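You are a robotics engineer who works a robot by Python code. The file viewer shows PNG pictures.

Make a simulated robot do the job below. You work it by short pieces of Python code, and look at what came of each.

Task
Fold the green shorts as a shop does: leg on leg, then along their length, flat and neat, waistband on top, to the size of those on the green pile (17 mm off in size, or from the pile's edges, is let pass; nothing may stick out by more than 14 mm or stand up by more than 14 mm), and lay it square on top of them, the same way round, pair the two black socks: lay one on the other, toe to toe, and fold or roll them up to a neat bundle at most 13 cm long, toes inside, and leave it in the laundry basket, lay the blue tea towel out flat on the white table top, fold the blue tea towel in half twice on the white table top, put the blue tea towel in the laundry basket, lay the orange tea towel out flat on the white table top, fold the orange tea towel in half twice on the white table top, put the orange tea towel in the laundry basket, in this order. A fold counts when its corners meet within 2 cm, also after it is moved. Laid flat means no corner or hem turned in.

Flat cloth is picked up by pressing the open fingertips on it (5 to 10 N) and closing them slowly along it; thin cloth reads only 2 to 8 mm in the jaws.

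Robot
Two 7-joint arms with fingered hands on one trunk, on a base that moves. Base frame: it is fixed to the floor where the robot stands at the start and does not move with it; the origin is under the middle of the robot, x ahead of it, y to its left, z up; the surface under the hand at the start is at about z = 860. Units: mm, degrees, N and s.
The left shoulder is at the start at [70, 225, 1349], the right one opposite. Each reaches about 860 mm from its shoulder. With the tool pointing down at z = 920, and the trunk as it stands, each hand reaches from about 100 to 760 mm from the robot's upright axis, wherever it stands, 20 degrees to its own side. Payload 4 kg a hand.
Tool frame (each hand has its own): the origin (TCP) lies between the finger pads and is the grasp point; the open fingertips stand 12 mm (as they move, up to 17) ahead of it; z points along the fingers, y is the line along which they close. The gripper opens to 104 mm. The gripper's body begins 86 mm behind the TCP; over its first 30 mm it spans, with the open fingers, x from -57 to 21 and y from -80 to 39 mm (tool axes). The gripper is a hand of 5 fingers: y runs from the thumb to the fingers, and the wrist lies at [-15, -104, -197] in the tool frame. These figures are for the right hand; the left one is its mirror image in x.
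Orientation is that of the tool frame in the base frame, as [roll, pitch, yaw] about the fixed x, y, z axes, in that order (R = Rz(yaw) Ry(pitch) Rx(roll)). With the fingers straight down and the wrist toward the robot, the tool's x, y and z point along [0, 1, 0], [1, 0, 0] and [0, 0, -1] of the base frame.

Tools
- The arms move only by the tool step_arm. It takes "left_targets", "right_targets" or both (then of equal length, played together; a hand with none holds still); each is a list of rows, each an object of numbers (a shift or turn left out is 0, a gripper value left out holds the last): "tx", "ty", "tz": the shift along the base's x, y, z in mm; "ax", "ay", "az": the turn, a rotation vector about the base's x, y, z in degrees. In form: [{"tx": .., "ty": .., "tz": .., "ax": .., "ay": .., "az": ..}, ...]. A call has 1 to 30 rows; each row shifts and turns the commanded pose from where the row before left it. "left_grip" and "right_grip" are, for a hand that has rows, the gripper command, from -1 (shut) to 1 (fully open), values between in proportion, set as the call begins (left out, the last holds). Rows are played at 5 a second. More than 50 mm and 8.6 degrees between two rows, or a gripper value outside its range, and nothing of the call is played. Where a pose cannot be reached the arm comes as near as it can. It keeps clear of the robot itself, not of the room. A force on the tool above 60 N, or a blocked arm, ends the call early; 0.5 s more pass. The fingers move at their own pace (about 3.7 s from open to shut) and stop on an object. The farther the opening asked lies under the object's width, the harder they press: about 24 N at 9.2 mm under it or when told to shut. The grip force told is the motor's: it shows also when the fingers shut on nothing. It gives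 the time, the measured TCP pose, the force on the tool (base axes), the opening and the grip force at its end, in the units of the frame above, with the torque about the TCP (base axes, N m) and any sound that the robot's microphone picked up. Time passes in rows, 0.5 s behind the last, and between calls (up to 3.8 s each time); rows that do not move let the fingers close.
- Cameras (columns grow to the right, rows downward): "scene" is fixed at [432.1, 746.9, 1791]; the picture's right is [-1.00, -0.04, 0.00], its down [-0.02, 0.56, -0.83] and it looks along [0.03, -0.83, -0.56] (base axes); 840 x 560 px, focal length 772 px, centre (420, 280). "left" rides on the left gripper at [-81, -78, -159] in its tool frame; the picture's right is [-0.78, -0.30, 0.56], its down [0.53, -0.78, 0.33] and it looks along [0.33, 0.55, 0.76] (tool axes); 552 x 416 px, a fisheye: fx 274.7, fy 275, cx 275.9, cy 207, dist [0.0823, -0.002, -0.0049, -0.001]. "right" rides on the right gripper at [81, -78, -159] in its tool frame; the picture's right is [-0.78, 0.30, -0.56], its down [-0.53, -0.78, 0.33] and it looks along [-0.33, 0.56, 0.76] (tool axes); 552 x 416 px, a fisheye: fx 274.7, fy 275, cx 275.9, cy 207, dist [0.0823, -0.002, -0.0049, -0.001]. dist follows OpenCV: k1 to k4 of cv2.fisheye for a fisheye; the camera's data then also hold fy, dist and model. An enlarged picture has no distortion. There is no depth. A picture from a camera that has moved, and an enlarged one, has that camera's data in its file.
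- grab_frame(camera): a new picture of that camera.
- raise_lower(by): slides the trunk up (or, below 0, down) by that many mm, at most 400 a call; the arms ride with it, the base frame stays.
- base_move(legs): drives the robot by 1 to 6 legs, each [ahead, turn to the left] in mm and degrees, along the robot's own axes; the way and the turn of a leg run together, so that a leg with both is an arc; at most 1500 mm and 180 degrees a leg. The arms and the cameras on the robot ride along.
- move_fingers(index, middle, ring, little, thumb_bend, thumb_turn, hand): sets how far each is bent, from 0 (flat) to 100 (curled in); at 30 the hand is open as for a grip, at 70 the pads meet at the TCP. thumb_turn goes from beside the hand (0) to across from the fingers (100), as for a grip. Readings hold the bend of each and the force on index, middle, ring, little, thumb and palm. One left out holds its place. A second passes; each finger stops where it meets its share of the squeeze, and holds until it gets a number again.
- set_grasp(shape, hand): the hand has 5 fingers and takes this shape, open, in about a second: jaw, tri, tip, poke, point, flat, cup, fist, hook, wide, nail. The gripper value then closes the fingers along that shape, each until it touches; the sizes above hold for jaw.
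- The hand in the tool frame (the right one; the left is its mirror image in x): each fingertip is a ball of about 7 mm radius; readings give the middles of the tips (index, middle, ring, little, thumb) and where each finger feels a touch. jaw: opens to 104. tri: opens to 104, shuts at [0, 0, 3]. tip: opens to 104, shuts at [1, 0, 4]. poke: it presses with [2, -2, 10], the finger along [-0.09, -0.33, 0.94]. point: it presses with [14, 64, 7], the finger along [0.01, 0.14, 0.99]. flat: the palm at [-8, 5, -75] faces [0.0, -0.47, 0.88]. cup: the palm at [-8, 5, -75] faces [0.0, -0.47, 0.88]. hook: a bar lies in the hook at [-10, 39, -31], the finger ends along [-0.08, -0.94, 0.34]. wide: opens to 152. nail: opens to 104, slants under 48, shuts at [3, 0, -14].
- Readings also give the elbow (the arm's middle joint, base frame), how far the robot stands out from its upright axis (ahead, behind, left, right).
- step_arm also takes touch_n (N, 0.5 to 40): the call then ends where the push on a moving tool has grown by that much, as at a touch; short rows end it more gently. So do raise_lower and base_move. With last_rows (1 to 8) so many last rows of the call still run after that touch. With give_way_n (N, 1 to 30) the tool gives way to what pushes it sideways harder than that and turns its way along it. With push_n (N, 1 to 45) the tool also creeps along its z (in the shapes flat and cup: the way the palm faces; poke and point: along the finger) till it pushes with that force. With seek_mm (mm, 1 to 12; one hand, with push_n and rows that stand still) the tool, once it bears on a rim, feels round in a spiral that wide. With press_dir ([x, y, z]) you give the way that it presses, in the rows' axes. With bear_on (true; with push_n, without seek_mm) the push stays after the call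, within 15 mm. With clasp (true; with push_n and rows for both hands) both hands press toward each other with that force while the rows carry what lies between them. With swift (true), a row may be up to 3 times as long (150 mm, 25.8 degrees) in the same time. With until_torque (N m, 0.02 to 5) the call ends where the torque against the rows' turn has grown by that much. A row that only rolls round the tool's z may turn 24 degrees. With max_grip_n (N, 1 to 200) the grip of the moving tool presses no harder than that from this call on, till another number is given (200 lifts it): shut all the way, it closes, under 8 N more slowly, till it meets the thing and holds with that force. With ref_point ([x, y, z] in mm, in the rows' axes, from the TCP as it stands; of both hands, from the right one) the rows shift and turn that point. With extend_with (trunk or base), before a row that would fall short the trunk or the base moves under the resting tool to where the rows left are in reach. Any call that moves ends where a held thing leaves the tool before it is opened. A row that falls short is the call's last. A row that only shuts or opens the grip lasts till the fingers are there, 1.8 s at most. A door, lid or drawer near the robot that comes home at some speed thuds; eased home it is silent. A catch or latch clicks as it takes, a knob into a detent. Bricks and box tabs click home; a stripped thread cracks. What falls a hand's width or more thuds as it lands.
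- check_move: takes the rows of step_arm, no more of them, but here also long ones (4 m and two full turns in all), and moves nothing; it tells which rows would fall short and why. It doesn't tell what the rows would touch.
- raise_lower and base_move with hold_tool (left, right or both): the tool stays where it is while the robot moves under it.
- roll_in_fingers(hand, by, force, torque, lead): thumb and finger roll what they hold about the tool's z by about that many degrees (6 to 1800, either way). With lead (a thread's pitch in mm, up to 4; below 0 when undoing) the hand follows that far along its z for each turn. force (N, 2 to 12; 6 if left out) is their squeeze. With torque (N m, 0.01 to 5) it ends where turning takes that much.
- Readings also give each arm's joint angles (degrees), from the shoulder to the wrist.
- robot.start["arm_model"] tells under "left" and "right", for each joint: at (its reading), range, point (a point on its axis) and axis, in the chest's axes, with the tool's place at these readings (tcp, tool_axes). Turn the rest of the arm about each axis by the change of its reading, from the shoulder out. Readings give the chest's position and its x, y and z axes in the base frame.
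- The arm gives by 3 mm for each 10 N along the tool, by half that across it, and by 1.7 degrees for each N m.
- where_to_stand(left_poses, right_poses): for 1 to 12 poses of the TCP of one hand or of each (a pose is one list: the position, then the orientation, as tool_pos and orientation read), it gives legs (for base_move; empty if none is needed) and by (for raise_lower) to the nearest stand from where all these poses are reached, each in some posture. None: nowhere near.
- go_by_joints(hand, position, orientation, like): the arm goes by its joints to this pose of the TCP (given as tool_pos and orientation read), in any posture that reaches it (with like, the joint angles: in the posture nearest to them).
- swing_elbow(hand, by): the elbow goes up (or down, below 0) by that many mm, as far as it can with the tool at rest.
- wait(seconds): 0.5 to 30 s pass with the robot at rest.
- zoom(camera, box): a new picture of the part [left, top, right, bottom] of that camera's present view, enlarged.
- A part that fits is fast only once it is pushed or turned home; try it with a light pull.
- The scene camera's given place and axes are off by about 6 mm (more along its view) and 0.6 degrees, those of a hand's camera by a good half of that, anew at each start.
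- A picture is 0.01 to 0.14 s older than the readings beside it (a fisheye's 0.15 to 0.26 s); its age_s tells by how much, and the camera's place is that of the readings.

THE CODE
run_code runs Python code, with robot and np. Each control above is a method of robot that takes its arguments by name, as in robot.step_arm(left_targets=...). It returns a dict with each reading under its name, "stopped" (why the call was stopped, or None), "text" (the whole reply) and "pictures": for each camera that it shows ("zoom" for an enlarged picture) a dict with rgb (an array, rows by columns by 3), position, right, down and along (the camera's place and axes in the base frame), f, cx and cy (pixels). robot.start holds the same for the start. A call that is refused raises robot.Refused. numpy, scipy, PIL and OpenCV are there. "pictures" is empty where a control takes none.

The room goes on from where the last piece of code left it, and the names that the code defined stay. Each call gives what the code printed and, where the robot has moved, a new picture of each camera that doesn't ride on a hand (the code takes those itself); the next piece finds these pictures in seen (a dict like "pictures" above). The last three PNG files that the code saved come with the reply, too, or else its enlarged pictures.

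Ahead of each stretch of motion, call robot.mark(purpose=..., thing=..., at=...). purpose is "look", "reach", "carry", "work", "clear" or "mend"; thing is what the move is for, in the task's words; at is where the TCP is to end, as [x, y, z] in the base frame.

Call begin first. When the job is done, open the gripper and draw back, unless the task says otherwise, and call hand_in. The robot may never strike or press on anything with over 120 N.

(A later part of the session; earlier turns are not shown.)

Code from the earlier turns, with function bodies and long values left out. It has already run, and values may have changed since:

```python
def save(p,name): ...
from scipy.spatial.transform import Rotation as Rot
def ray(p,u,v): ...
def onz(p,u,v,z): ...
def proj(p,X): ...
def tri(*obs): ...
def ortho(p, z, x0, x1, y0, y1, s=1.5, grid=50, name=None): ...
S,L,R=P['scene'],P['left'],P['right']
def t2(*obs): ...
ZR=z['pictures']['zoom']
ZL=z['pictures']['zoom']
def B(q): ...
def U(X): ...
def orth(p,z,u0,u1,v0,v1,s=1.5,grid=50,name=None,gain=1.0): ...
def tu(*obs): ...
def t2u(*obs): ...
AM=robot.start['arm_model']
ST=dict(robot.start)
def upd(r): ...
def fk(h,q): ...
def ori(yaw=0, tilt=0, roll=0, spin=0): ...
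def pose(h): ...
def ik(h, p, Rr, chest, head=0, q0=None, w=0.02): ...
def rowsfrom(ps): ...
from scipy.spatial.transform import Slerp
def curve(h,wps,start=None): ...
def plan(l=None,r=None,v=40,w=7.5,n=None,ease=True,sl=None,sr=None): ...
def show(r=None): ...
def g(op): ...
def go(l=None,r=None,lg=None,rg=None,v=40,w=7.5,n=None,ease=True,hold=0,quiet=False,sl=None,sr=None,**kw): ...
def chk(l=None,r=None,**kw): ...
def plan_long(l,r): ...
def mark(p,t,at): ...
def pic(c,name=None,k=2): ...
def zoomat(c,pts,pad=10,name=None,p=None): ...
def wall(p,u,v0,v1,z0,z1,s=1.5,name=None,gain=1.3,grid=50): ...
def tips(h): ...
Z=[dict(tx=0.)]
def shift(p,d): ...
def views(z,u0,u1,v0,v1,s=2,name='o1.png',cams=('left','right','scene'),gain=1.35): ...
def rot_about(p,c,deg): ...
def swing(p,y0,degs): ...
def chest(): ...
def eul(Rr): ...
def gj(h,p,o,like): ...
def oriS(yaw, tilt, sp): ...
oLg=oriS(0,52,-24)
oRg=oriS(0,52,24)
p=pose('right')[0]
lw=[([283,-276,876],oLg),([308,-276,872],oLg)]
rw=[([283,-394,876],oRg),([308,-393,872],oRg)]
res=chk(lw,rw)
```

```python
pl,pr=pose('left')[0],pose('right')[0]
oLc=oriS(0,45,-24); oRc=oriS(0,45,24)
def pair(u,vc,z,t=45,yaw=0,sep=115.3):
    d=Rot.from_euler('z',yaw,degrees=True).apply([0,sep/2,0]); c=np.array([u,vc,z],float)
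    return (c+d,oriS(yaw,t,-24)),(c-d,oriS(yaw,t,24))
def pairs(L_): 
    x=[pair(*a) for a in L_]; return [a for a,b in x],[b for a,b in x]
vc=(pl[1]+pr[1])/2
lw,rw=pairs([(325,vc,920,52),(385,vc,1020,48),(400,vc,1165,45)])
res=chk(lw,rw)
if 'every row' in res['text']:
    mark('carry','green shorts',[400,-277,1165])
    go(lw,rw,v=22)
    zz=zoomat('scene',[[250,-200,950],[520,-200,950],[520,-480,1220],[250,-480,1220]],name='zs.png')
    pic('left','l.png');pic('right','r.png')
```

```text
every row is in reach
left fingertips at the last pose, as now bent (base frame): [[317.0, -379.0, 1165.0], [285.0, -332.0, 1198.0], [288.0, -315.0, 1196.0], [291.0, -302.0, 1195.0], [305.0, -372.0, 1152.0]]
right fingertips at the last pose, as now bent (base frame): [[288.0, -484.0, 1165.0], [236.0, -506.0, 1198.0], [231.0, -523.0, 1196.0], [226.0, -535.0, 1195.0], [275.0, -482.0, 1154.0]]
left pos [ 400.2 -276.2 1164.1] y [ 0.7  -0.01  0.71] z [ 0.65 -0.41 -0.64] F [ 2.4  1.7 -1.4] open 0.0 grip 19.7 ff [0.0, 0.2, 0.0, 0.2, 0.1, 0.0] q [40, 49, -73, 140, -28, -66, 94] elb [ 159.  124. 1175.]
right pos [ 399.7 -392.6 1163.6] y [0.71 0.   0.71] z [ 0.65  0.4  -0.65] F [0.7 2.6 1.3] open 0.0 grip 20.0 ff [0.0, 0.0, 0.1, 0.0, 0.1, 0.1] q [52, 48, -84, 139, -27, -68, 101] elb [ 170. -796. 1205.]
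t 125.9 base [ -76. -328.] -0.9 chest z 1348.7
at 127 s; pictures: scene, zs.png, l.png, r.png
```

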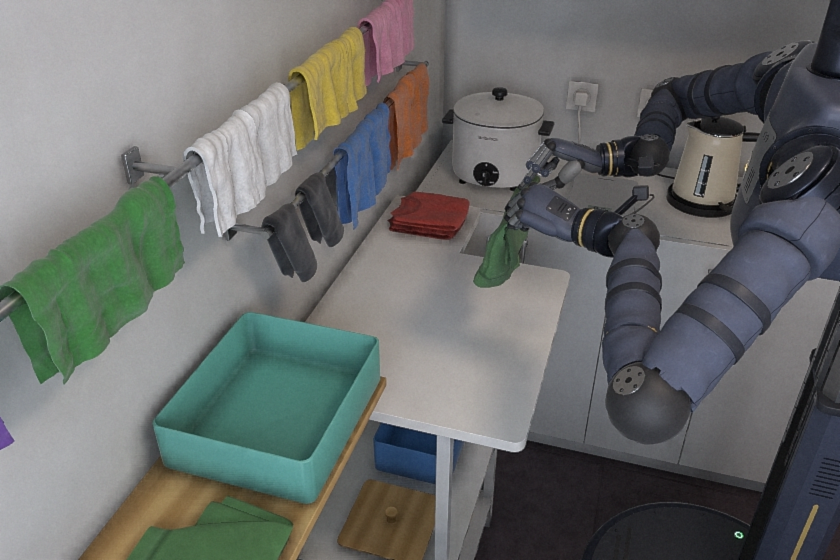

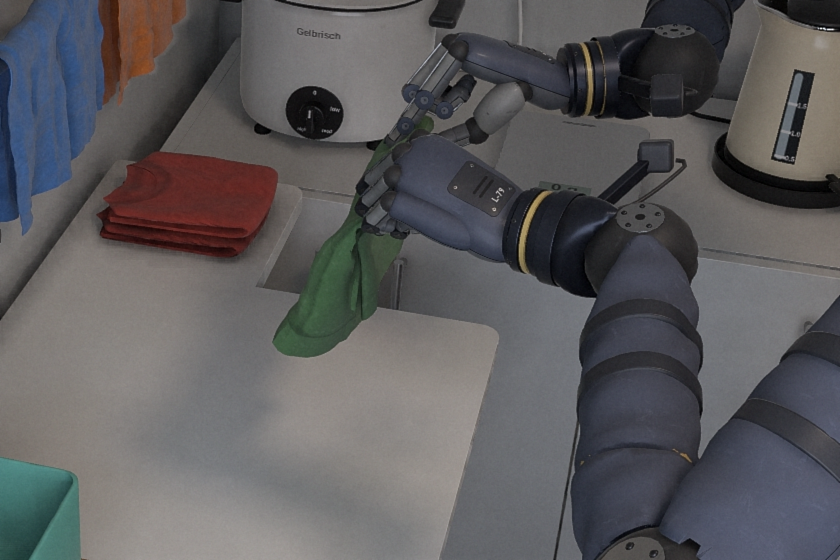

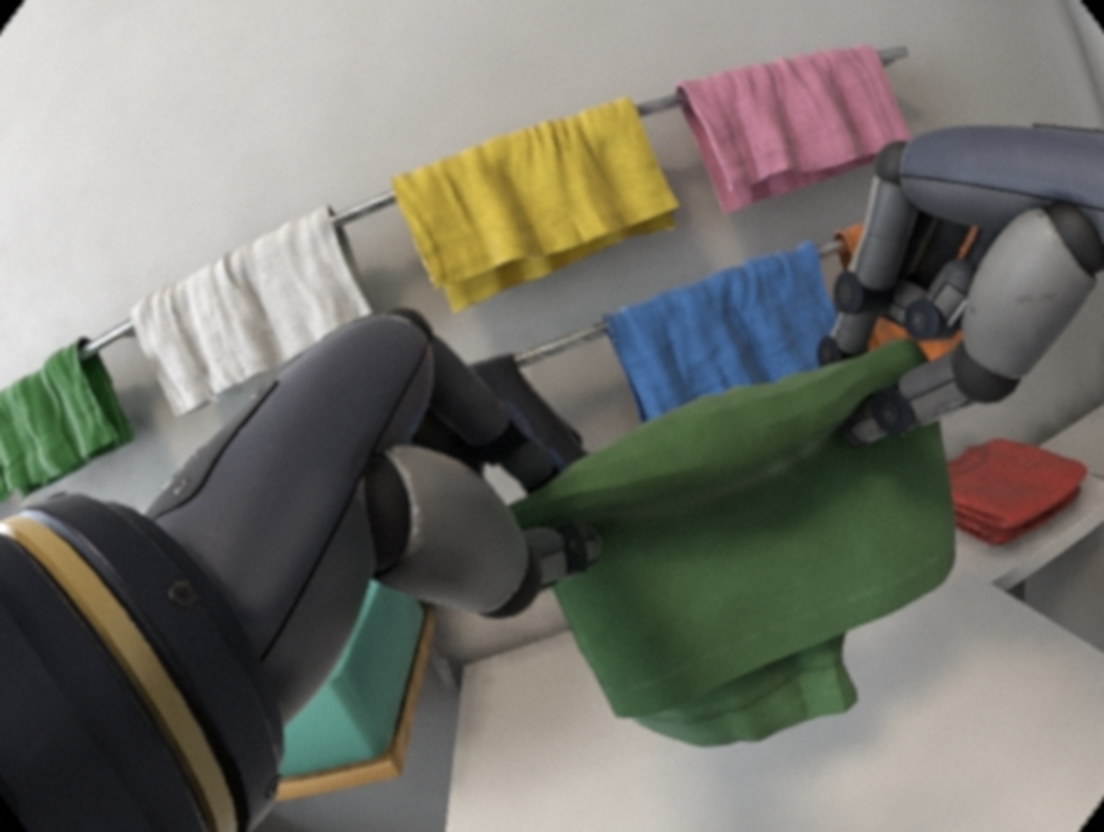

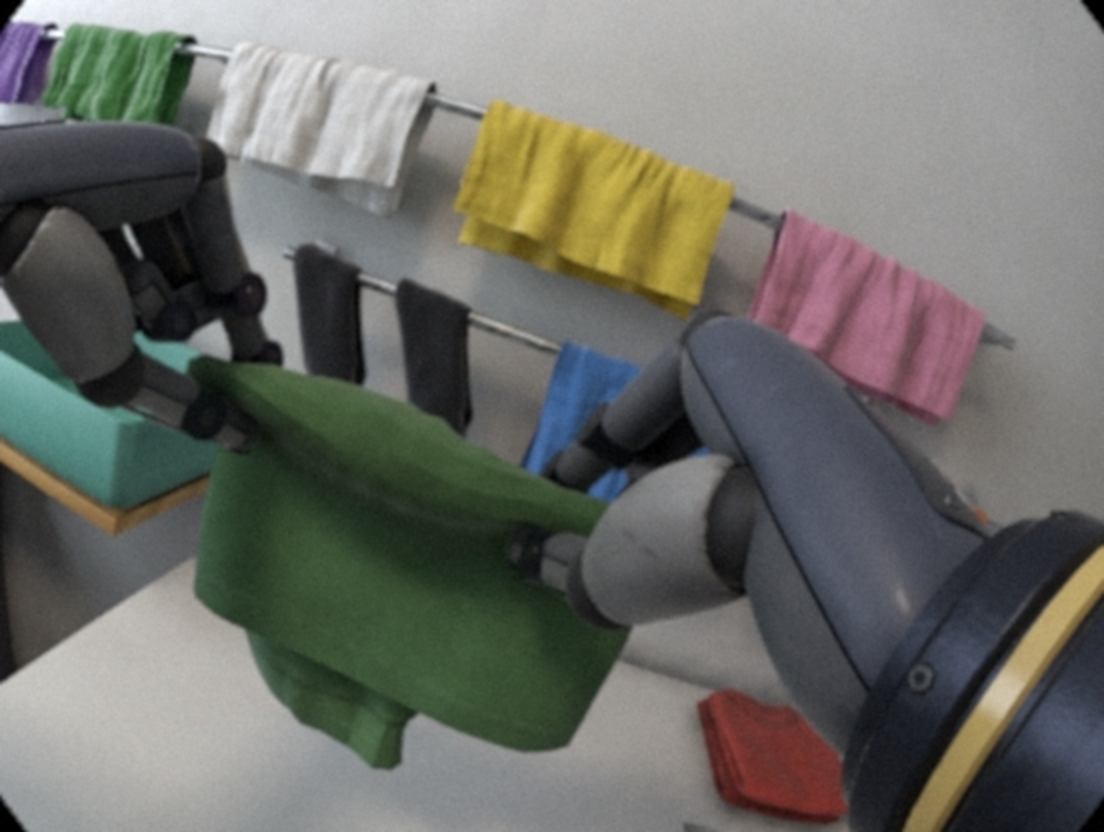

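```python
mark('carry','green shorts',[500,290,1165])
r=upd(robot.base_move(legs=[[0,70]])); show(r)
L5=pic('left','l.png');R5=pic('right','r.png')
```

```text
left pos [  36.1  134.1 1163.1] y [0.25 0.67 0.7 ] z [ 0.61  0.46 -0.65] F [-1.4  2.2  0.7] open 0.0 grip 20.9 ff [0.1, 0.0, 0.1, 0.0, 0.0, 0.1] q [40, 48, -72, 140, -27, -67, 94] elb [-422.   44. 1174.]
right pos [ 144.5   93.7 1163.7] y [0.24 0.66 0.71] z [-0.16  0.75 -0.64] F [-2.5  1.3  0.4] open 0.0 grip 19.9 ff [0.0, 0.0, 0.1, 0.0, 0.0, 0.0] q [51, 48, -84, 139, -27, -69, 101] elb [ 445. -260. 1205.]
t 130.9 base [ -76. -331.] 68.7 chest z 1348.8
at 131 s; pictures: scene, l.png, r.png
```

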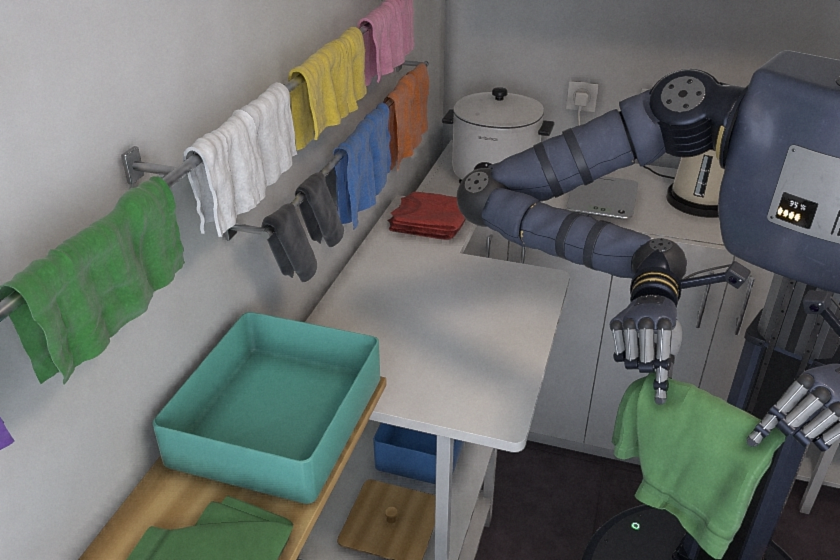

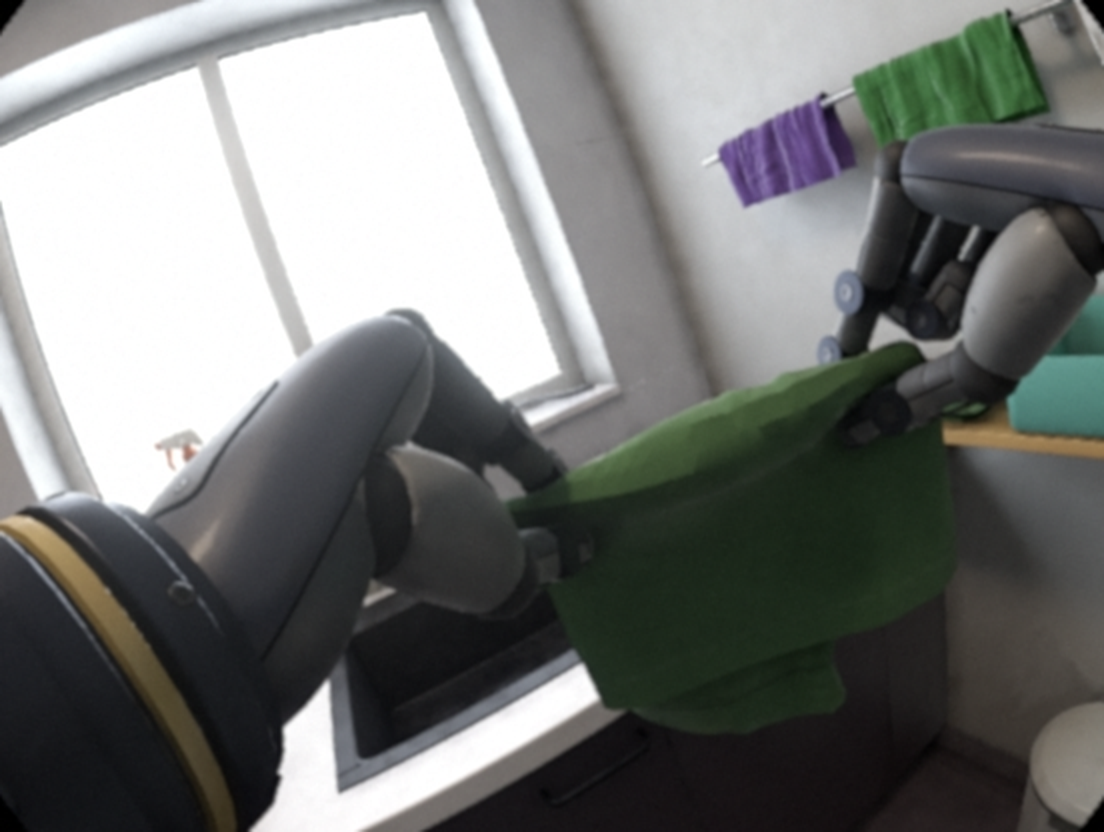

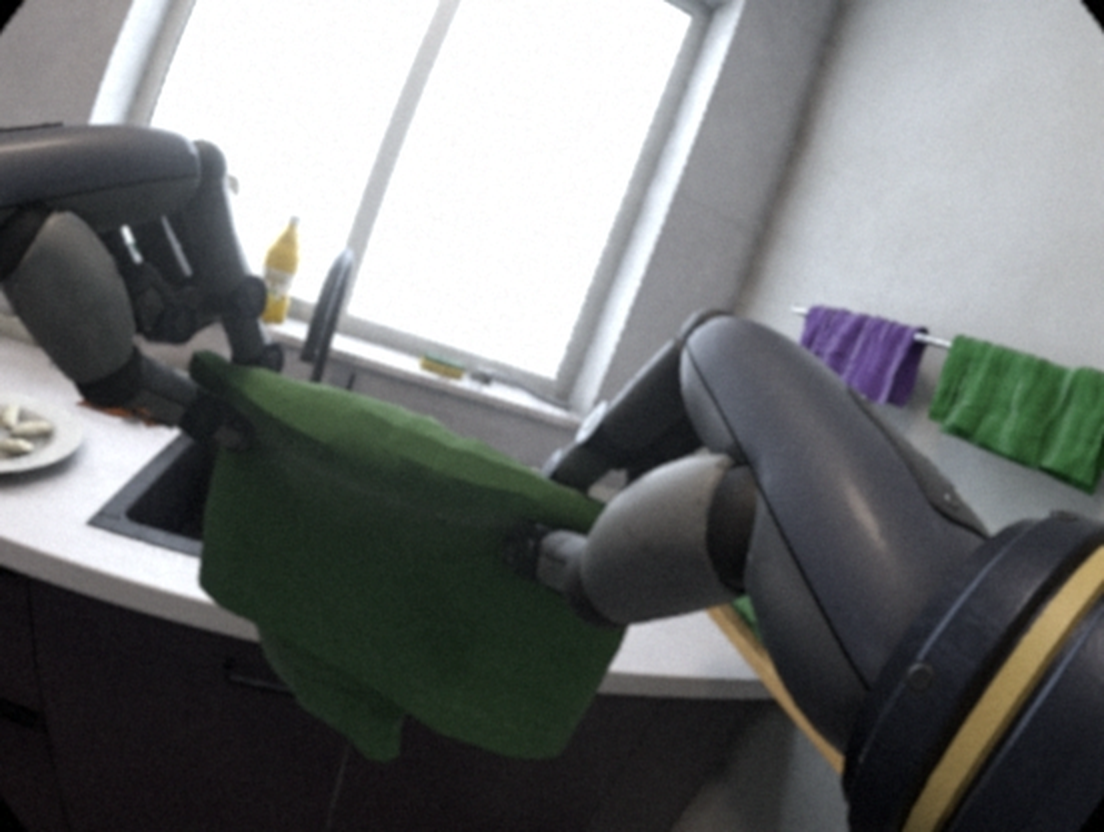

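```python
X=t2u((L5,338,792),(R5,88,523)); print('sink corner',X)
zc=X[0][2]
print('counter edge',U(onz(L5,370/2,828/2,zc)).round(),U(onz(L5,600/2,700/2,zc)).round(),U(onz(R5,100/2,573/2,zc)).round(),U(onz(R5,700/2,678/2,zc)).round(), U(onz(L,545/2,700/2,zc)).round())
for base,hd in (((70,70),20),((60,50),22),((70,70),25)):
    ch=[base[0],base[1],1349]
    for a in [(700,352,1125,45),(650,352,1050,48),(592,352,990,55)]:
        l_,r_=pair(*a); print(base,hd,a,ik('left',*l_,ch,hd),ik('right',*r_,ch,hd))
```

```text
sink corner (array([-202.5,  488.2,  839.9]), [0.5, 0.5])
counter edge [-173.  413.  840.] [ 92. 412. 840.] [-149.  408.  840.] [584. 410. 840.] [350. 397. 840.]
(70, 70) 20 (700, 352, 1125, 45) (array([ 57.,  40., -69.,  80., -19.,   3., 102.]), np.float64(0.0), array([ 202.,  570., 1212.])) (array([ 57.,  19., -79.,  94., -25., -73., 104.]), np.float64(0.0), array([ 495., -110., 1178.]))
(70, 70) 20 (650, 352, 1050, 48) (array([ 34.,  38., -48.,  82., -21.,  10.,  86.]), np.float64(0.0), array([ 145.,  540., 1132.])) (array([ 48.,  17., -85.,  92., -39., -76., 112.]), np.float64(0.0), array([ 464., -106., 1135.]))
(70, 70) 20 (592, 352, 990, 55) (array([  54.,   48., -101.,   88.,  -90.,  -41.,  169.]), np.float64(34.4), array([ 159.,  587., 1208.])) (array([ 41.,  12., -93.,  84., -54., -83., 120.]), np.float64(0.0), array([ 430.,  -92., 1102.]))
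(60, 50) 22 (700, 352, 1125, 45) (array([ 59.,  36., -69.,  72., -19.,   8., 102.]), np.float64(0.0), array([ 197.,  543., 1214.])) (array([ 58.,  18., -79.,  91., -25., -72., 105.]), np.float64(0.0), array([ 493., -110., 1181.]))
(60, 50) 22 (650, 352, 1050, 48) (array([ 39.,  35., -51.,  75., -19.,  14.,  85.]), np.float64(0.0), array([ 145.,  519., 1140.])) (array([ 49.,  16., -84.,  88., -39., -76., 112.]), np.float64(0.0), array([ 462., -106., 1139.]))
(60, 50) 22 (592, 352, 990, 55) (array([ 55.,  45., -98.,  86., -90., -38., 169.]), np.float64(46.0), array([ 142.,  565., 1205.])) (array([ 42.,  11., -92.,  81., -53., -83., 120.]), np.float64(0.0), array([ 428.,  -91., 1105.]))
(70, 70) 25 (700, 352, 1125, 45) (array([ 61.,  33., -72.,  74., -19.,   5., 102.]), np.float64(0.0), array([ 200.,  558., 1213.])) (array([ 56.,  26., -78.,  99., -25., -76., 105.]), np.float64(0.0), array([ 512., -110., 1180.]))
(70, 70) 25 (650, 352, 1050, 48) (array([ 40.,  32., -54.,  77., -22.,  11.,  86.]), np.float64(0.0), array([ 145.,  532., 1135.])) (array([ 47.,  22., -84.,  96., -39., -80., 112.]), np.float64(0.0), array([ 482., -105., 1138.]))
(70, 70) 25 (592, 352, 990, 55) (array([  56.,   41., -101.,   86.,  -90.,  -38.,  169.]), np.float64(38.5), array([ 147.,  579., 1202.])) (array([ 40.,  17., -92.,  88., -54., -86., 120.]), np.float64(0.0), array([ 448.,  -88., 1103.]))
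at 131 s; pictures: none, as the robot has not moved
```

```python
def follow(h,wps,ch,hd,q0,start):
    ps,rs=curve(h,wps,start); q=np.array(q0,float); out=[]; worst=0
    C_=Rot.from_euler('z',hd,degrees=True).as_matrix(); rg=np.array(AM[h]['range'])
    for i in range(len(ps)-1):
        for s in np.linspace(0,1,5)[1:]:
            p=ps[i]+(ps[i+1]-ps[i])*s; Rr=Slerp([0,1],Rot.from_matrix([rs[i],rs[i+1]]))(s).as_matrix()
            pc=C_.T@(p-np.array(ch)); Rc=C_.T@Rr
            for it in range(6):
                a,b,pts=fk(h,q); e=np.r_[pc-a,Rot.from_matrix(Rc@b.T).as_rotvec()*300]
                if np.linalg.norm(e)<.5: break
                J=np.zeros((6,7))
                for j in range(7):
                    dq=q.copy(); dq[j]+=.5; a2,b2,_=fk(h,dq); J[:,j]=np.r_[a2-a,Rot.from_matrix(b2@b.T).as_rotvec()*300]/.5
                q=np.clip(q+J.T@np.linalg.solve(J@J.T+.05*np.eye(6),e),rg[:,0],rg[:,1])
            worst=max(worst,np.linalg.norm(e))
            out.append(q.copy())
    return np.array(out),worst
ch0,hd0=chest()
def moved(h,ch,hd):
    p,Rr=pose(h); D=Rot.from_euler('z',hd-hd0,degrees=True).as_matrix(); return D@(p-ch0)+np.array(ch), D@Rr
for base in((70,70),(150,90),(100,30)):
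  for hd in(10,22,35):
    for cz in(1250,1349,1440):
      ch=[base[0],base[1],cz]; s=''
      lw,rw=pairs([(690,352,1150,42),(650,352,1050,45),(592,352,990,48)])
      for h,w_ in(('left',lw),('right',rw)):
        Q,e=follow(h,w_,ch,hd,ST[h+'_joint angles'],moved(h,ch,hd)); rg=np.array(AM[h]['range'])
        s+=f" {h} e{e:.0f} j6min {np.abs(Q[:,5]).min():.0f} marg {min((Q-rg[:,0]).min(),(rg[:,1]-Q).min()):.0f} end {Q[-1].round().astype(int).tolist()}"
      print(base,hd,cz,s)
```

```text
(70, 70) 10 1250  left e0 j6min 1 marg 9 end [7, 56, -24, 106, -4, 3, 73] right e0 j6min 74 marg 13 end [52, 6, -92, 96, -36, -82, 107]
(70, 70) 10 1349  left e0 j6min 0 marg 11 end [2, 40, -18, 91, -27, 16, 80] right e0 j6min 70 marg 15 end [43, 3, -94, 81, -47, -75, 118]
(70, 70) 10 1440  left e0 j6min 5 marg 14 end [2, 23, -5, 72, -45, 34, 79] right e0 j6min 63 marg 17 end [37, -2, -96, 60, -57, -69, 132]
(70, 70) 22 1250  left e0 j6min 0 marg 12 end [34, 48, -53, 97, 11, 3, 61] right e0 j6min 74 marg 11 end [51, 18, -90, 105, -36, -90, 107]
(70, 70) 22 1349  left e0 j6min 0 marg 14 end [23, 37, -44, 82, -11, 15, 69] right e0 j6min 72 marg 13 end [42, 15, -91, 90, -46, -83, 118]
(70, 70) 22 1440  left e0 j6min 8 marg 16 end [18, 22, -30, 61, -29, 32, 70] right e0 j6min 71 marg 15 end [35, 10, -92, 71, -54, -77, 130]
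(70, 70) 35 1250  left e0 j6min 4 marg 15 end [53, 33, -74, 85, 22, 7, 53] right e0 j6min 75 marg 7 end [48, 32, -87, 115, -37, -99, 109]
(70, 70) 35 1349  left e0 j6min 7 marg 17 end [41, 25, -65, 69, -1, 19, 63] right e0 j6min 73 marg 10 end [39, 29, -88, 100, -46, -92, 119]
(70, 70) 35 1440  left e0 j6min 9 marg 19 end [34, 12, -51, 45, -19, 36, 64] right e0 j6min 72 marg 12 end [32, 22, -89, 81, -52, -86, 131]
(150, 90) 10 1250  left e0 j6min 2 marg 6 end [-18, 53, -5, 120, -46, 3, 109] right e0 j6min 77 marg 9 end [49, 6, -98, 107, -40, -95, 104]
(150, 90) 10 1349  left e0 j6min 2 marg 8 end [-17, 30, 0, 104, -56, 22, 99] right e0 j6min 75 marg 12 end [39, 6, -99, 92, -50, -86, 114]
(150, 90) 10 1440  left e0 j6min 3 marg 10 end [-13, 15, 8, 86, -59, 39, 86] right e0 j6min 73 marg 14 end [31, 2, -100, 73, -59, -79, 127]
(150, 90) 22 1250  left e0 j6min 0 marg 8 end [14, 54, -38, 113, -10, 0, 75] right e0 j6min 78 marg 8 end [48, 16, -96, 115, -42, -103, 104]
(150, 90) 22 1349  left e0 j6min 1 marg 11 end [5, 40, -31, 98, -27, 14, 78] right e0 j6min 76 marg 10 end [37, 15, -96, 100, -51, -94, 114]
(150, 90) 22 1440  left e0 j6min 1 marg 13 end [1, 24, -20, 79, -41, 31, 76] right e0 j6min 74 marg 12 end [30, 11, -96, 81, -58, -87, 127]
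(150, 90) 35 1250  left e0 j6min 1 marg 11 end [39, 43, -64, 103, 7, 1, 62] right e0 j6min 79 marg 3 end [45, 27, -94, 123, -45, -112, 105]
(150, 90) 35 1349  left e0 j6min 1 marg 13 end [27, 34, -56, 88, -12, 14, 68] right e0 j6min 77 marg 7 end [34, 26, -94, 107, -52, -103, 116]
(150, 90) 35 1440  left e0 j6min 4 marg 15 end [18, 21, -44, 69, -28, 29, 69] right e0 j6min 75 marg 9 end [27, 21, -93, 88, -57, -96, 128]
(100, 30) 10 1250  left e0 j6min 0 marg 8 end [-2, 63, -18, 106, 15, 10, 58] right e0 j6min 76 marg 13 end [52, -2, -94, 91, -35, -86, 107]
(100, 30) 10 1349  left e0 j6min 2 marg 10 end [-4, 43, -11, 91, -26, 22, 81] right e0 j6min 73 marg 15 end [43, -4, -96, 76, -46, -78, 117]
(100, 30) 10 1440  left e0 j6min 12 marg 13 end [-1, 23, 3, 71, -49, 41, 82] right e0 j6min 67 marg 13 end [35, -10, -98, 54, -55, -71, 132]
(100, 30) 22 1250  left e0 j6min 2 marg 11 end [34, 56, -55, 98, 23, 10, 53] right e0 j6min 76 marg 11 end [52, 10, -92, 100, -36, -94, 107]
(100, 30) 22 1349  left e0 j6min 4 marg 13 end [21, 43, -43, 83, -7, 20, 68] right e0 j6min 74 marg 13 end [42, 8, -93, 85, -46, -87, 117]
(100, 30) 22 1440  left e0 j6min 9 marg 16 end [16, 27, -27, 62, -29, 36, 72] right e0 j6min 73 marg 15 end [35, 2, -94, 65, -53, -80, 130]
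(100, 30) 35 1250  left e0 j6min 8 marg 14 end [56, 41, -79, 86, 29, 13, 51] right e0 j6min 77 marg 8 end [50, 23, -89, 110, -37, -103, 108]
(100, 30) 35 1349  left e0 j6min 11 marg 16 end [41, 31, -66, 71, 2, 23, 63] right e0 j6min 75 marg 10 end [40, 21, -90, 95, -46, -95, 118]
(100, 30) 35 1440  left e0 j6min 6 marg 18 end [33, 17, -50, 47, -18, 39, 66] right e0 j6min 74 marg 13 end [33, 15, -90, 76, -52, -88, 129]
at 131 s; pictures: none, as the robot has not moved
```

```python
r=upd(robot.base_move(legs=[[425,0],[0,-45]])); show(r)
L6=pic('left','l.png');R6=pic('right','r.png')
lw,rw=pairs([(600,352,1175,42),(690,352,1130,42),(650,352,1050,45),(592,352,990,50),(550,352,1000,50)])
chk(lw,rw)
```

```text
left pos [ 488.9  313.4 1163.1] y [0.65 0.29 0.7 ] z [ 0.75 -0.11 -0.65] F [ 0.6  1.2 -0.2] open 0.0 grip 20.3 ff [0.1, 0.0, 0.0, 0.0, 0.0, 0.0] q [40, 48, -72, 140, -27, -66, 94] elb [ 103.  576. 1174.]
right pos [ 536.1  207.5 1163.3] y [0.64 0.3  0.71] z [ 0.42  0.64 -0.65] F [-0.6  3.5  1.9] open 0.0 grip 19.6 ff [0.0, 0.0, 0.0, 0.1, 0.0, 0.0] q [51, 48, -84, 139, -27, -69, 101] elb [ 495. -254. 1204.]
t 137.0 base [81. 67.] 23.6 chest z 1348.8
every row is in reach
left fingertips at the last pose, as now bent (base frame): [[644.0, 242.0, 1002.0], [610.0, 289.0, 1031.0], [613.0, 306.0, 1029.0], [616.0, 319.0, 1028.0], [634.0, 249.0, 988.0]]
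right fingertips at the last pose, as now bent (base frame): [[616.0, 137.0, 1002.0], [561.0, 116.0, 1031.0], [556.0, 99.0, 1029.0], [552.0, 87.0, 1028.0], [603.0, 140.0, 989.0]]
at 138 s; pictures: scene, l.png, r.png
```

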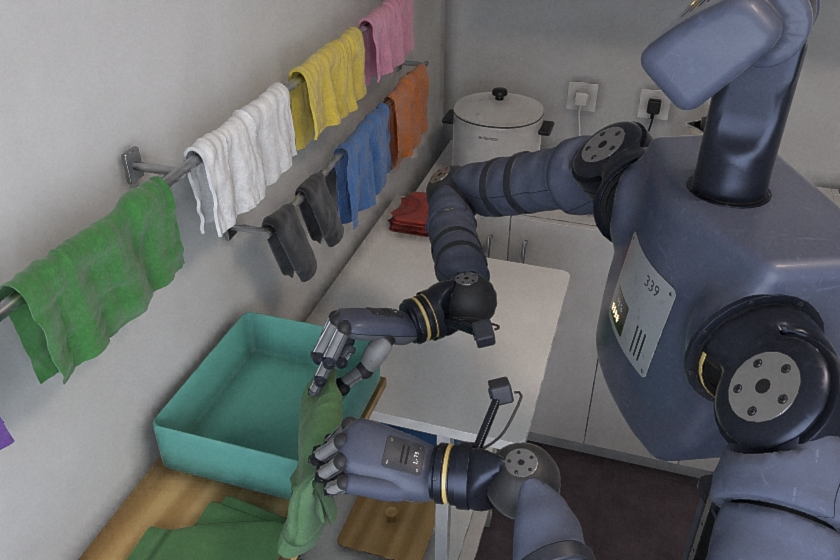

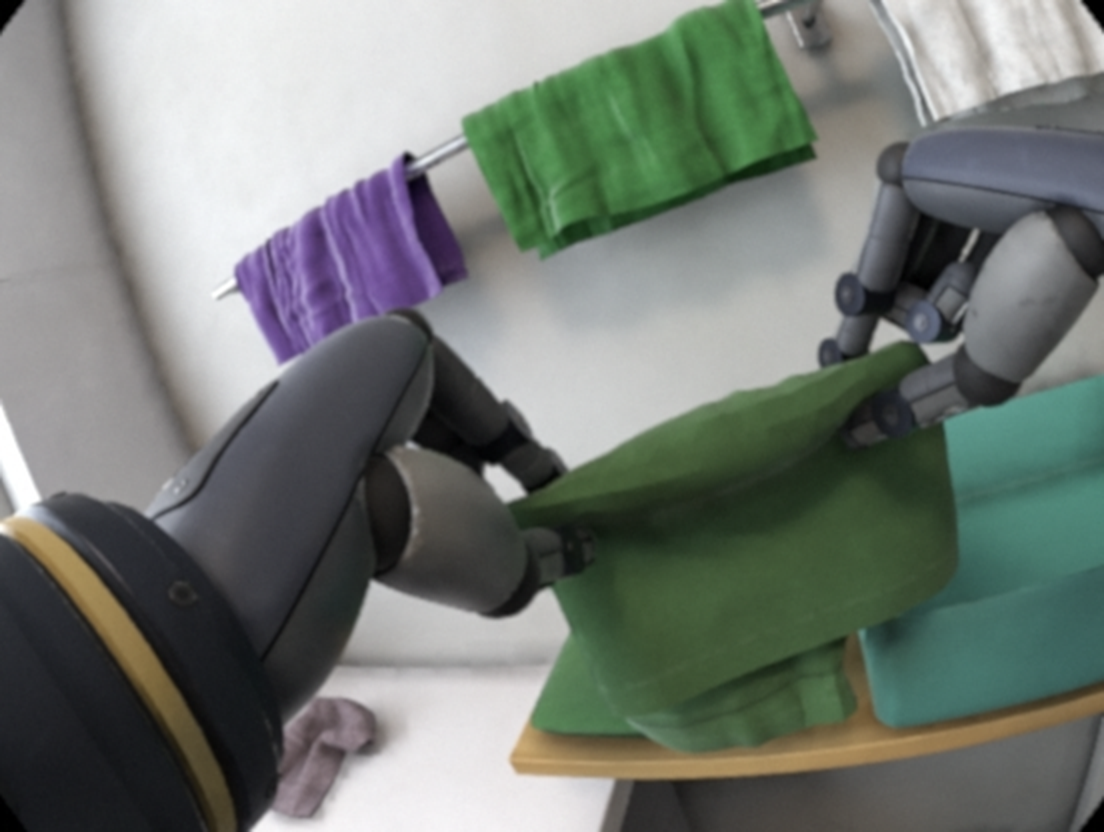

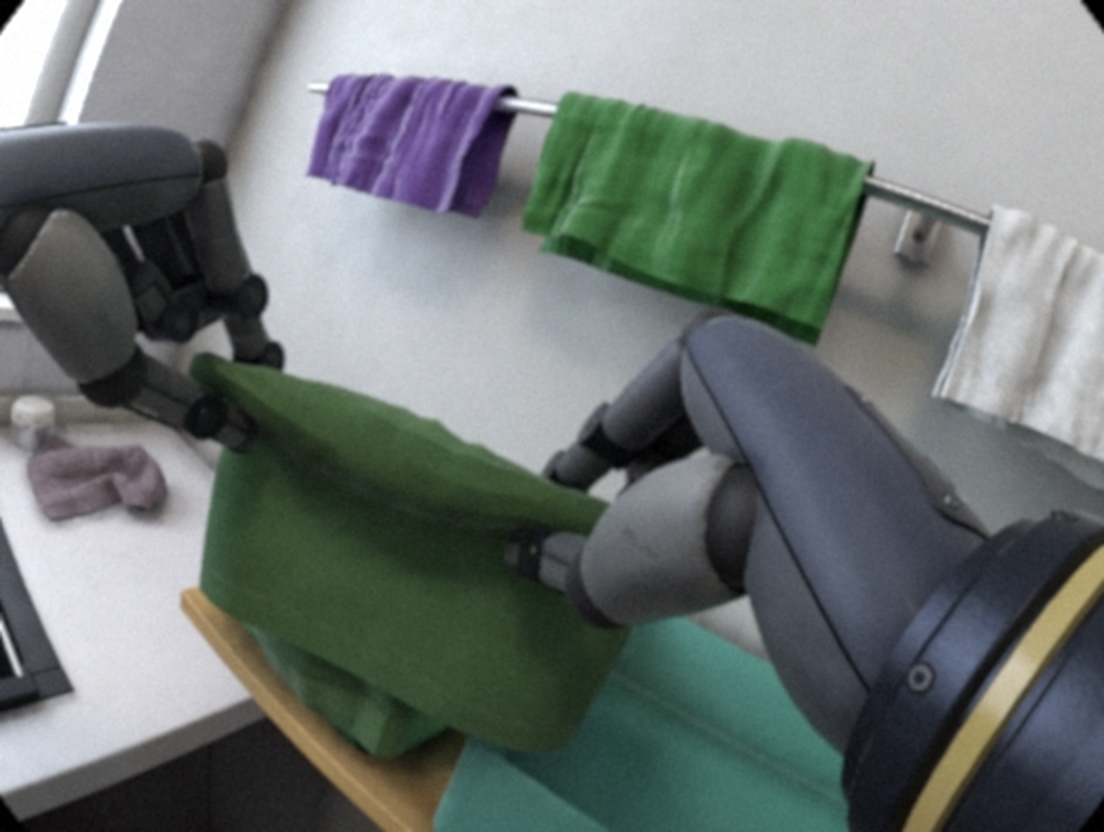

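```python
zl6=robot.zoom(camera='left',box=[240,305,340,400])['pictures']['zoom']; save(zl6,'z1.png')
zr6=robot.zoom(camera='right',box=[80,285,240,416])['pictures']['zoom']; save(zr6,'z2.png')
zs6=robot.zoom(camera='scene',box=[70,440,330,560])['pictures']['zoom']; save(zs6,'z3.png')
```

```text
at 139 s; pictures: z1.png, z2.png, z3.png
```

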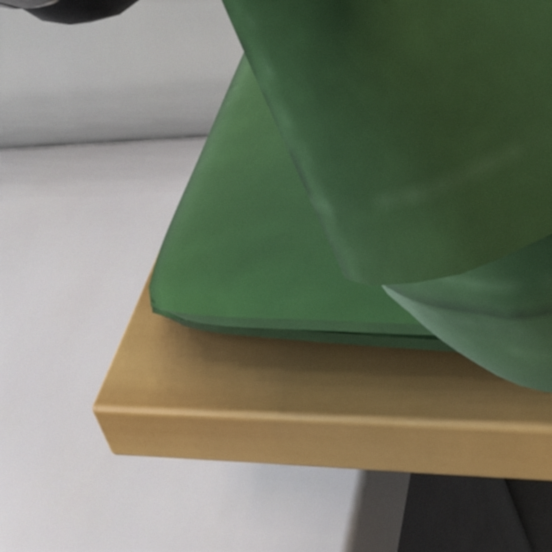

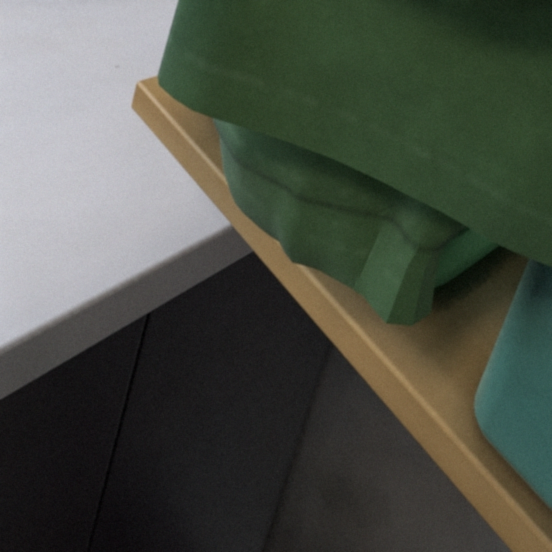

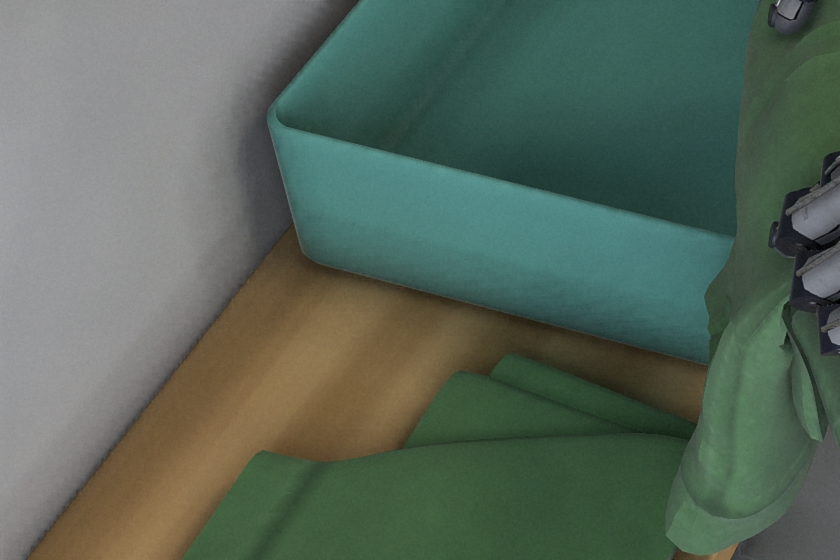

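```python
print('shelf corner',tu((zl6,94,408),(zr6,139,83)),tu((zl6,94,408),(zr6,139,83),(ZR,107,326)))
print('pile fold-left',tu((zl6,151,303),(ZR,127,320)))
for z in(960,965,970,975,980):
    print(z,'left edge L6',[U(onz(zl6,u,v,z)).round()[:2].tolist() for u,v in[(152,280),(190,185),(243,55)]],'ZL',[U(onz(ZL,u,v,z)).round()[:2].tolist() for u,v in[(107,210),(105,300)]],
      'front L6',[U(onz(zl6,u,v,z)).round()[:2].tolist() for u,v in[(250,324),(400,329)]],'ZL',[U(onz(ZL,u,v,z)).round()[:2].tolist() for u,v in[(280,438),(420,397)]])
for z in(945,950,955): print(z,'shelf front',[U(onz(zl6,u,v,z)).round()[:2].tolist() for u,v in[(94,408),(550,425)]],[U(onz(ZL,u,v,z)).round()[:2].tolist() for u,v in[(295,466),(550,402)]],[U(onz(S,u/2,v/2,z)).round()[:2].tolist() for u,v in[(770,757),(585,1118)]])
```

```text
shelf corner (array([546.1, 447.2, 960.1]), [1.5, 1.5]) (array([551.5, 453.5, 954. ]), [1.2, 2.6, 1.5])
pile fold-left (array([564. , 429.5, 979. ]), [0.2, 0.2])
960 left edge L6 [[589.0, 447.0], [627.0, 448.0], [690.0, 448.0]] ZL [[708.0, 446.0], [659.0, 447.0]] front L6 [[575.0, 409.0], [573.0, 365.0]] ZL [[567.0, 344.0], [567.0, 273.0]]
965 left edge L6 [[585.0, 443.0], [621.0, 444.0], [683.0, 444.0]] ZL [[704.0, 441.0], [656.0, 442.0]] front L6 [[570.0, 406.0], [569.0, 362.0]] ZL [[565.0, 340.0], [565.0, 270.0]]
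970 left edge L6 [[580.0, 439.0], [616.0, 440.0], [677.0, 440.0]] ZL [[701.0, 437.0], [654.0, 437.0]] front L6 [[566.0, 403.0], [564.0, 360.0]] ZL [[563.0, 337.0], [564.0, 267.0]]
975 left edge L6 [[575.0, 435.0], [610.0, 436.0], [670.0, 436.0]] ZL [[698.0, 432.0], [651.0, 432.0]] front L6 [[561.0, 399.0], [560.0, 357.0]] ZL [[561.0, 333.0], [562.0, 264.0]]
980 left edge L6 [[570.0, 431.0], [605.0, 432.0], [663.0, 432.0]] ZL [[694.0, 427.0], [648.0, 428.0]] front L6 [[557.0, 396.0], [555.0, 355.0]] ZL [[559.0, 329.0], [560.0, 261.0]]
945 shelf front [[560.0, 461.0], [560.0, 328.0]] [[558.0, 348.0], [556.0, 223.0]] [[570.0, -71.0], [563.0, 293.0]]
950 shelf front [[556.0, 457.0], [556.0, 327.0]] [[556.0, 344.0], [555.0, 220.0]] [[568.0, -66.0], [561.0, 296.0]]
955 shelf front [[552.0, 453.0], [552.0, 325.0]] [[555.0, 341.0], [553.0, 218.0]] [[566.0, -60.0], [559.0, 299.0]]
at 139 s; pictures: none, as the robot has not moved
```

```python
pl,pr=pose('left')[0],pose('right')[0]; c=(pl+pr)/2; D=Rot.from_euler('z',-24.3,degrees=True)
for n,a,b in[('hem L',(613,714),(200,583)),('hem R',(948,575),(562,753)),('waist R',(852,712),(388,757)),('waist mid',(760,742),(335,712)),('waist L',(660,740),(275,672))]:
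    X,e=t2u((L6,*a),(R6,*b)); print(n,D.apply(X-c).round(),e)
```

```text
hem L [ -9.  65. -85.] [0.1, 0.1]
hem R [  12. -106. -113.] [0.2, 0.2]
waist R [  -6.  -33. -139.] [3.2, 3.2]
waist mid [  27.    5. -166.] [6.1, 6.1]
waist L [  64.   54. -185.] [1.5, 1.5]
at 139 s; pictures: none, as the robot has not moved
```

```python
VC=349.5
lw,rw=pairs([(620,335,1180,48,6),(735,VC,1165,52),(752,VC,1128,54),(712,VC,1099,55),(668,VC,1068,55)])
lw2,rw2=pairs([(625,VC,1032,55),(586,VC,1000,54)])
res=chk(lw+lw2,rw+rw2)
if 'every row' in res['text']:
    mark('carry','green shorts',[586,407,1000])
    go(lw,rw,v=22)
    pic('left','l.png');pic('right','r.png')
    z=robot.zoom(camera='scene',box=[40,380,360,560])['pictures']['zoom']; save(z,'zs.png')
```

```text
every row is in reach
left fingertips at the last pose, as now bent (base frame): [[677.0, 230.0, 1003.0], [642.0, 277.0, 1028.0], [645.0, 294.0, 1027.0], [648.0, 307.0, 1026.0], [669.0, 237.0, 988.0]]
right fingertips at the last pose, as now bent (base frame): [[650.0, 125.0, 1003.0], [593.0, 104.0, 1028.0], [589.0, 88.0, 1026.0], [584.0, 75.0, 1025.0], [638.0, 128.0, 989.0]]
left pos [ 668.3  407.3 1067.6] y [ 0.57 -0.    0.82] z [ 0.75 -0.4  -0.52] F [0.8 1.9 1.3] open 0.0 grip 19.8 ff [0.1, 0.0, 0.0, 0.0, 0.1, 0.0] q [34, 30, -43, 76, -21, 17, 78] elb [ 156.  508. 1113.]
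right pos [ 668.   291.9 1067.8] y [ 0.58 -0.    0.82] z [ 0.74  0.41 -0.53] F [-0.   2.8  1.3] open 0.0 grip 19.6 ff [0.1, 0.1, 0.0, 0.0, 0.1, 0.0] q [48, 20, -85, 93, -46, -79, 112] elb [ 487. -108. 1137.]
t 144.1 base [81. 67.] 23.7 chest z 1348.7
at 144 s; pictures: scene, l.png, r.png, zs.png
```

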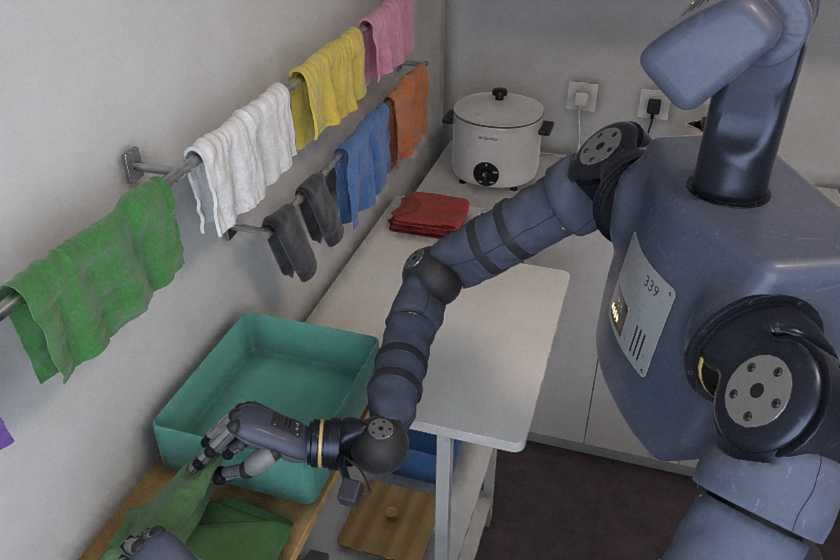

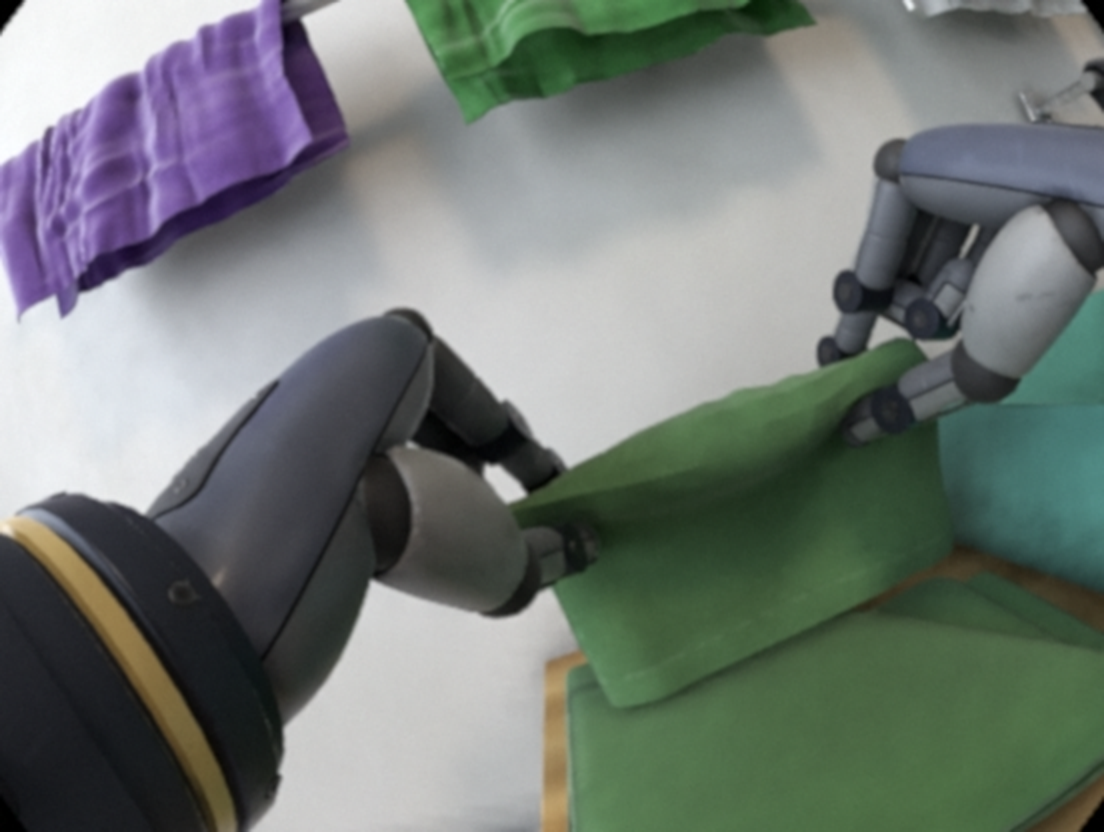

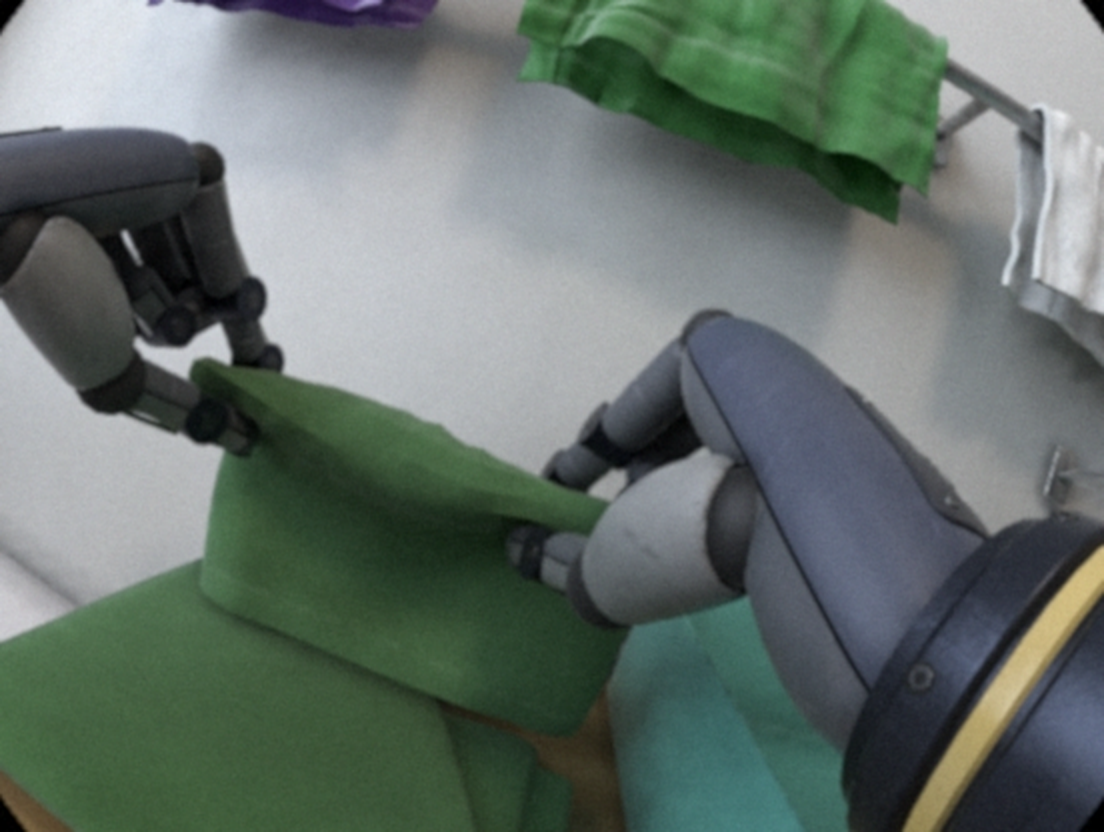

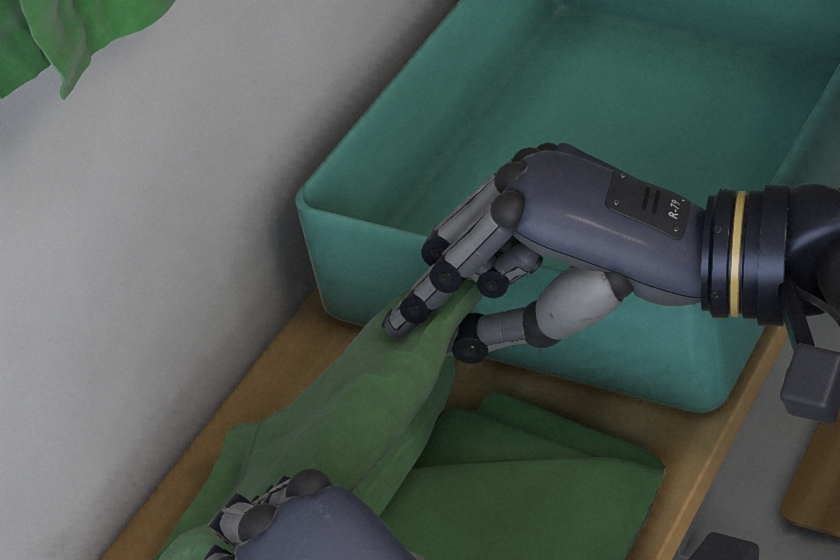

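```python
go(lw2,rw2,v=14)
Lp=pic('left','l.png');Rp=pic('right','r.png')
z=robot.zoom(camera='scene',box=[60,400,360,560])['pictures']['zoom']; save(z,'zs.png')
```

```text
left pos [ 585.9  406.9 1000.2] y [ 0.59 -0.    0.81] z [ 0.74 -0.41 -0.54] F [2.2 1.9 1.7] open 0.0 grip 20.1 ff [0.0, 0.0, 0.0, 0.0, 0.0, 0.1] q [17, 33, -35, 82, -20, 22, 70] elb [  80.  494. 1083.]
right pos [586.1 292.  999.8] y [ 0.59 -0.    0.81] z [ 0.74  0.41 -0.53] F [-0.2  1.3  2.4] open 0.0 grip 14.9 ff [0.1, 0.0, 0.0, 0.2, 0.0, 0.1] q [38, 15, -90, 90, -55, -86, 116] elb [ 445.  -97. 1096.]
t 146.4 base [81. 67.] 23.7 chest z 1349.0
at 146 s; pictures: scene, l.png, r.png, zs.png
```

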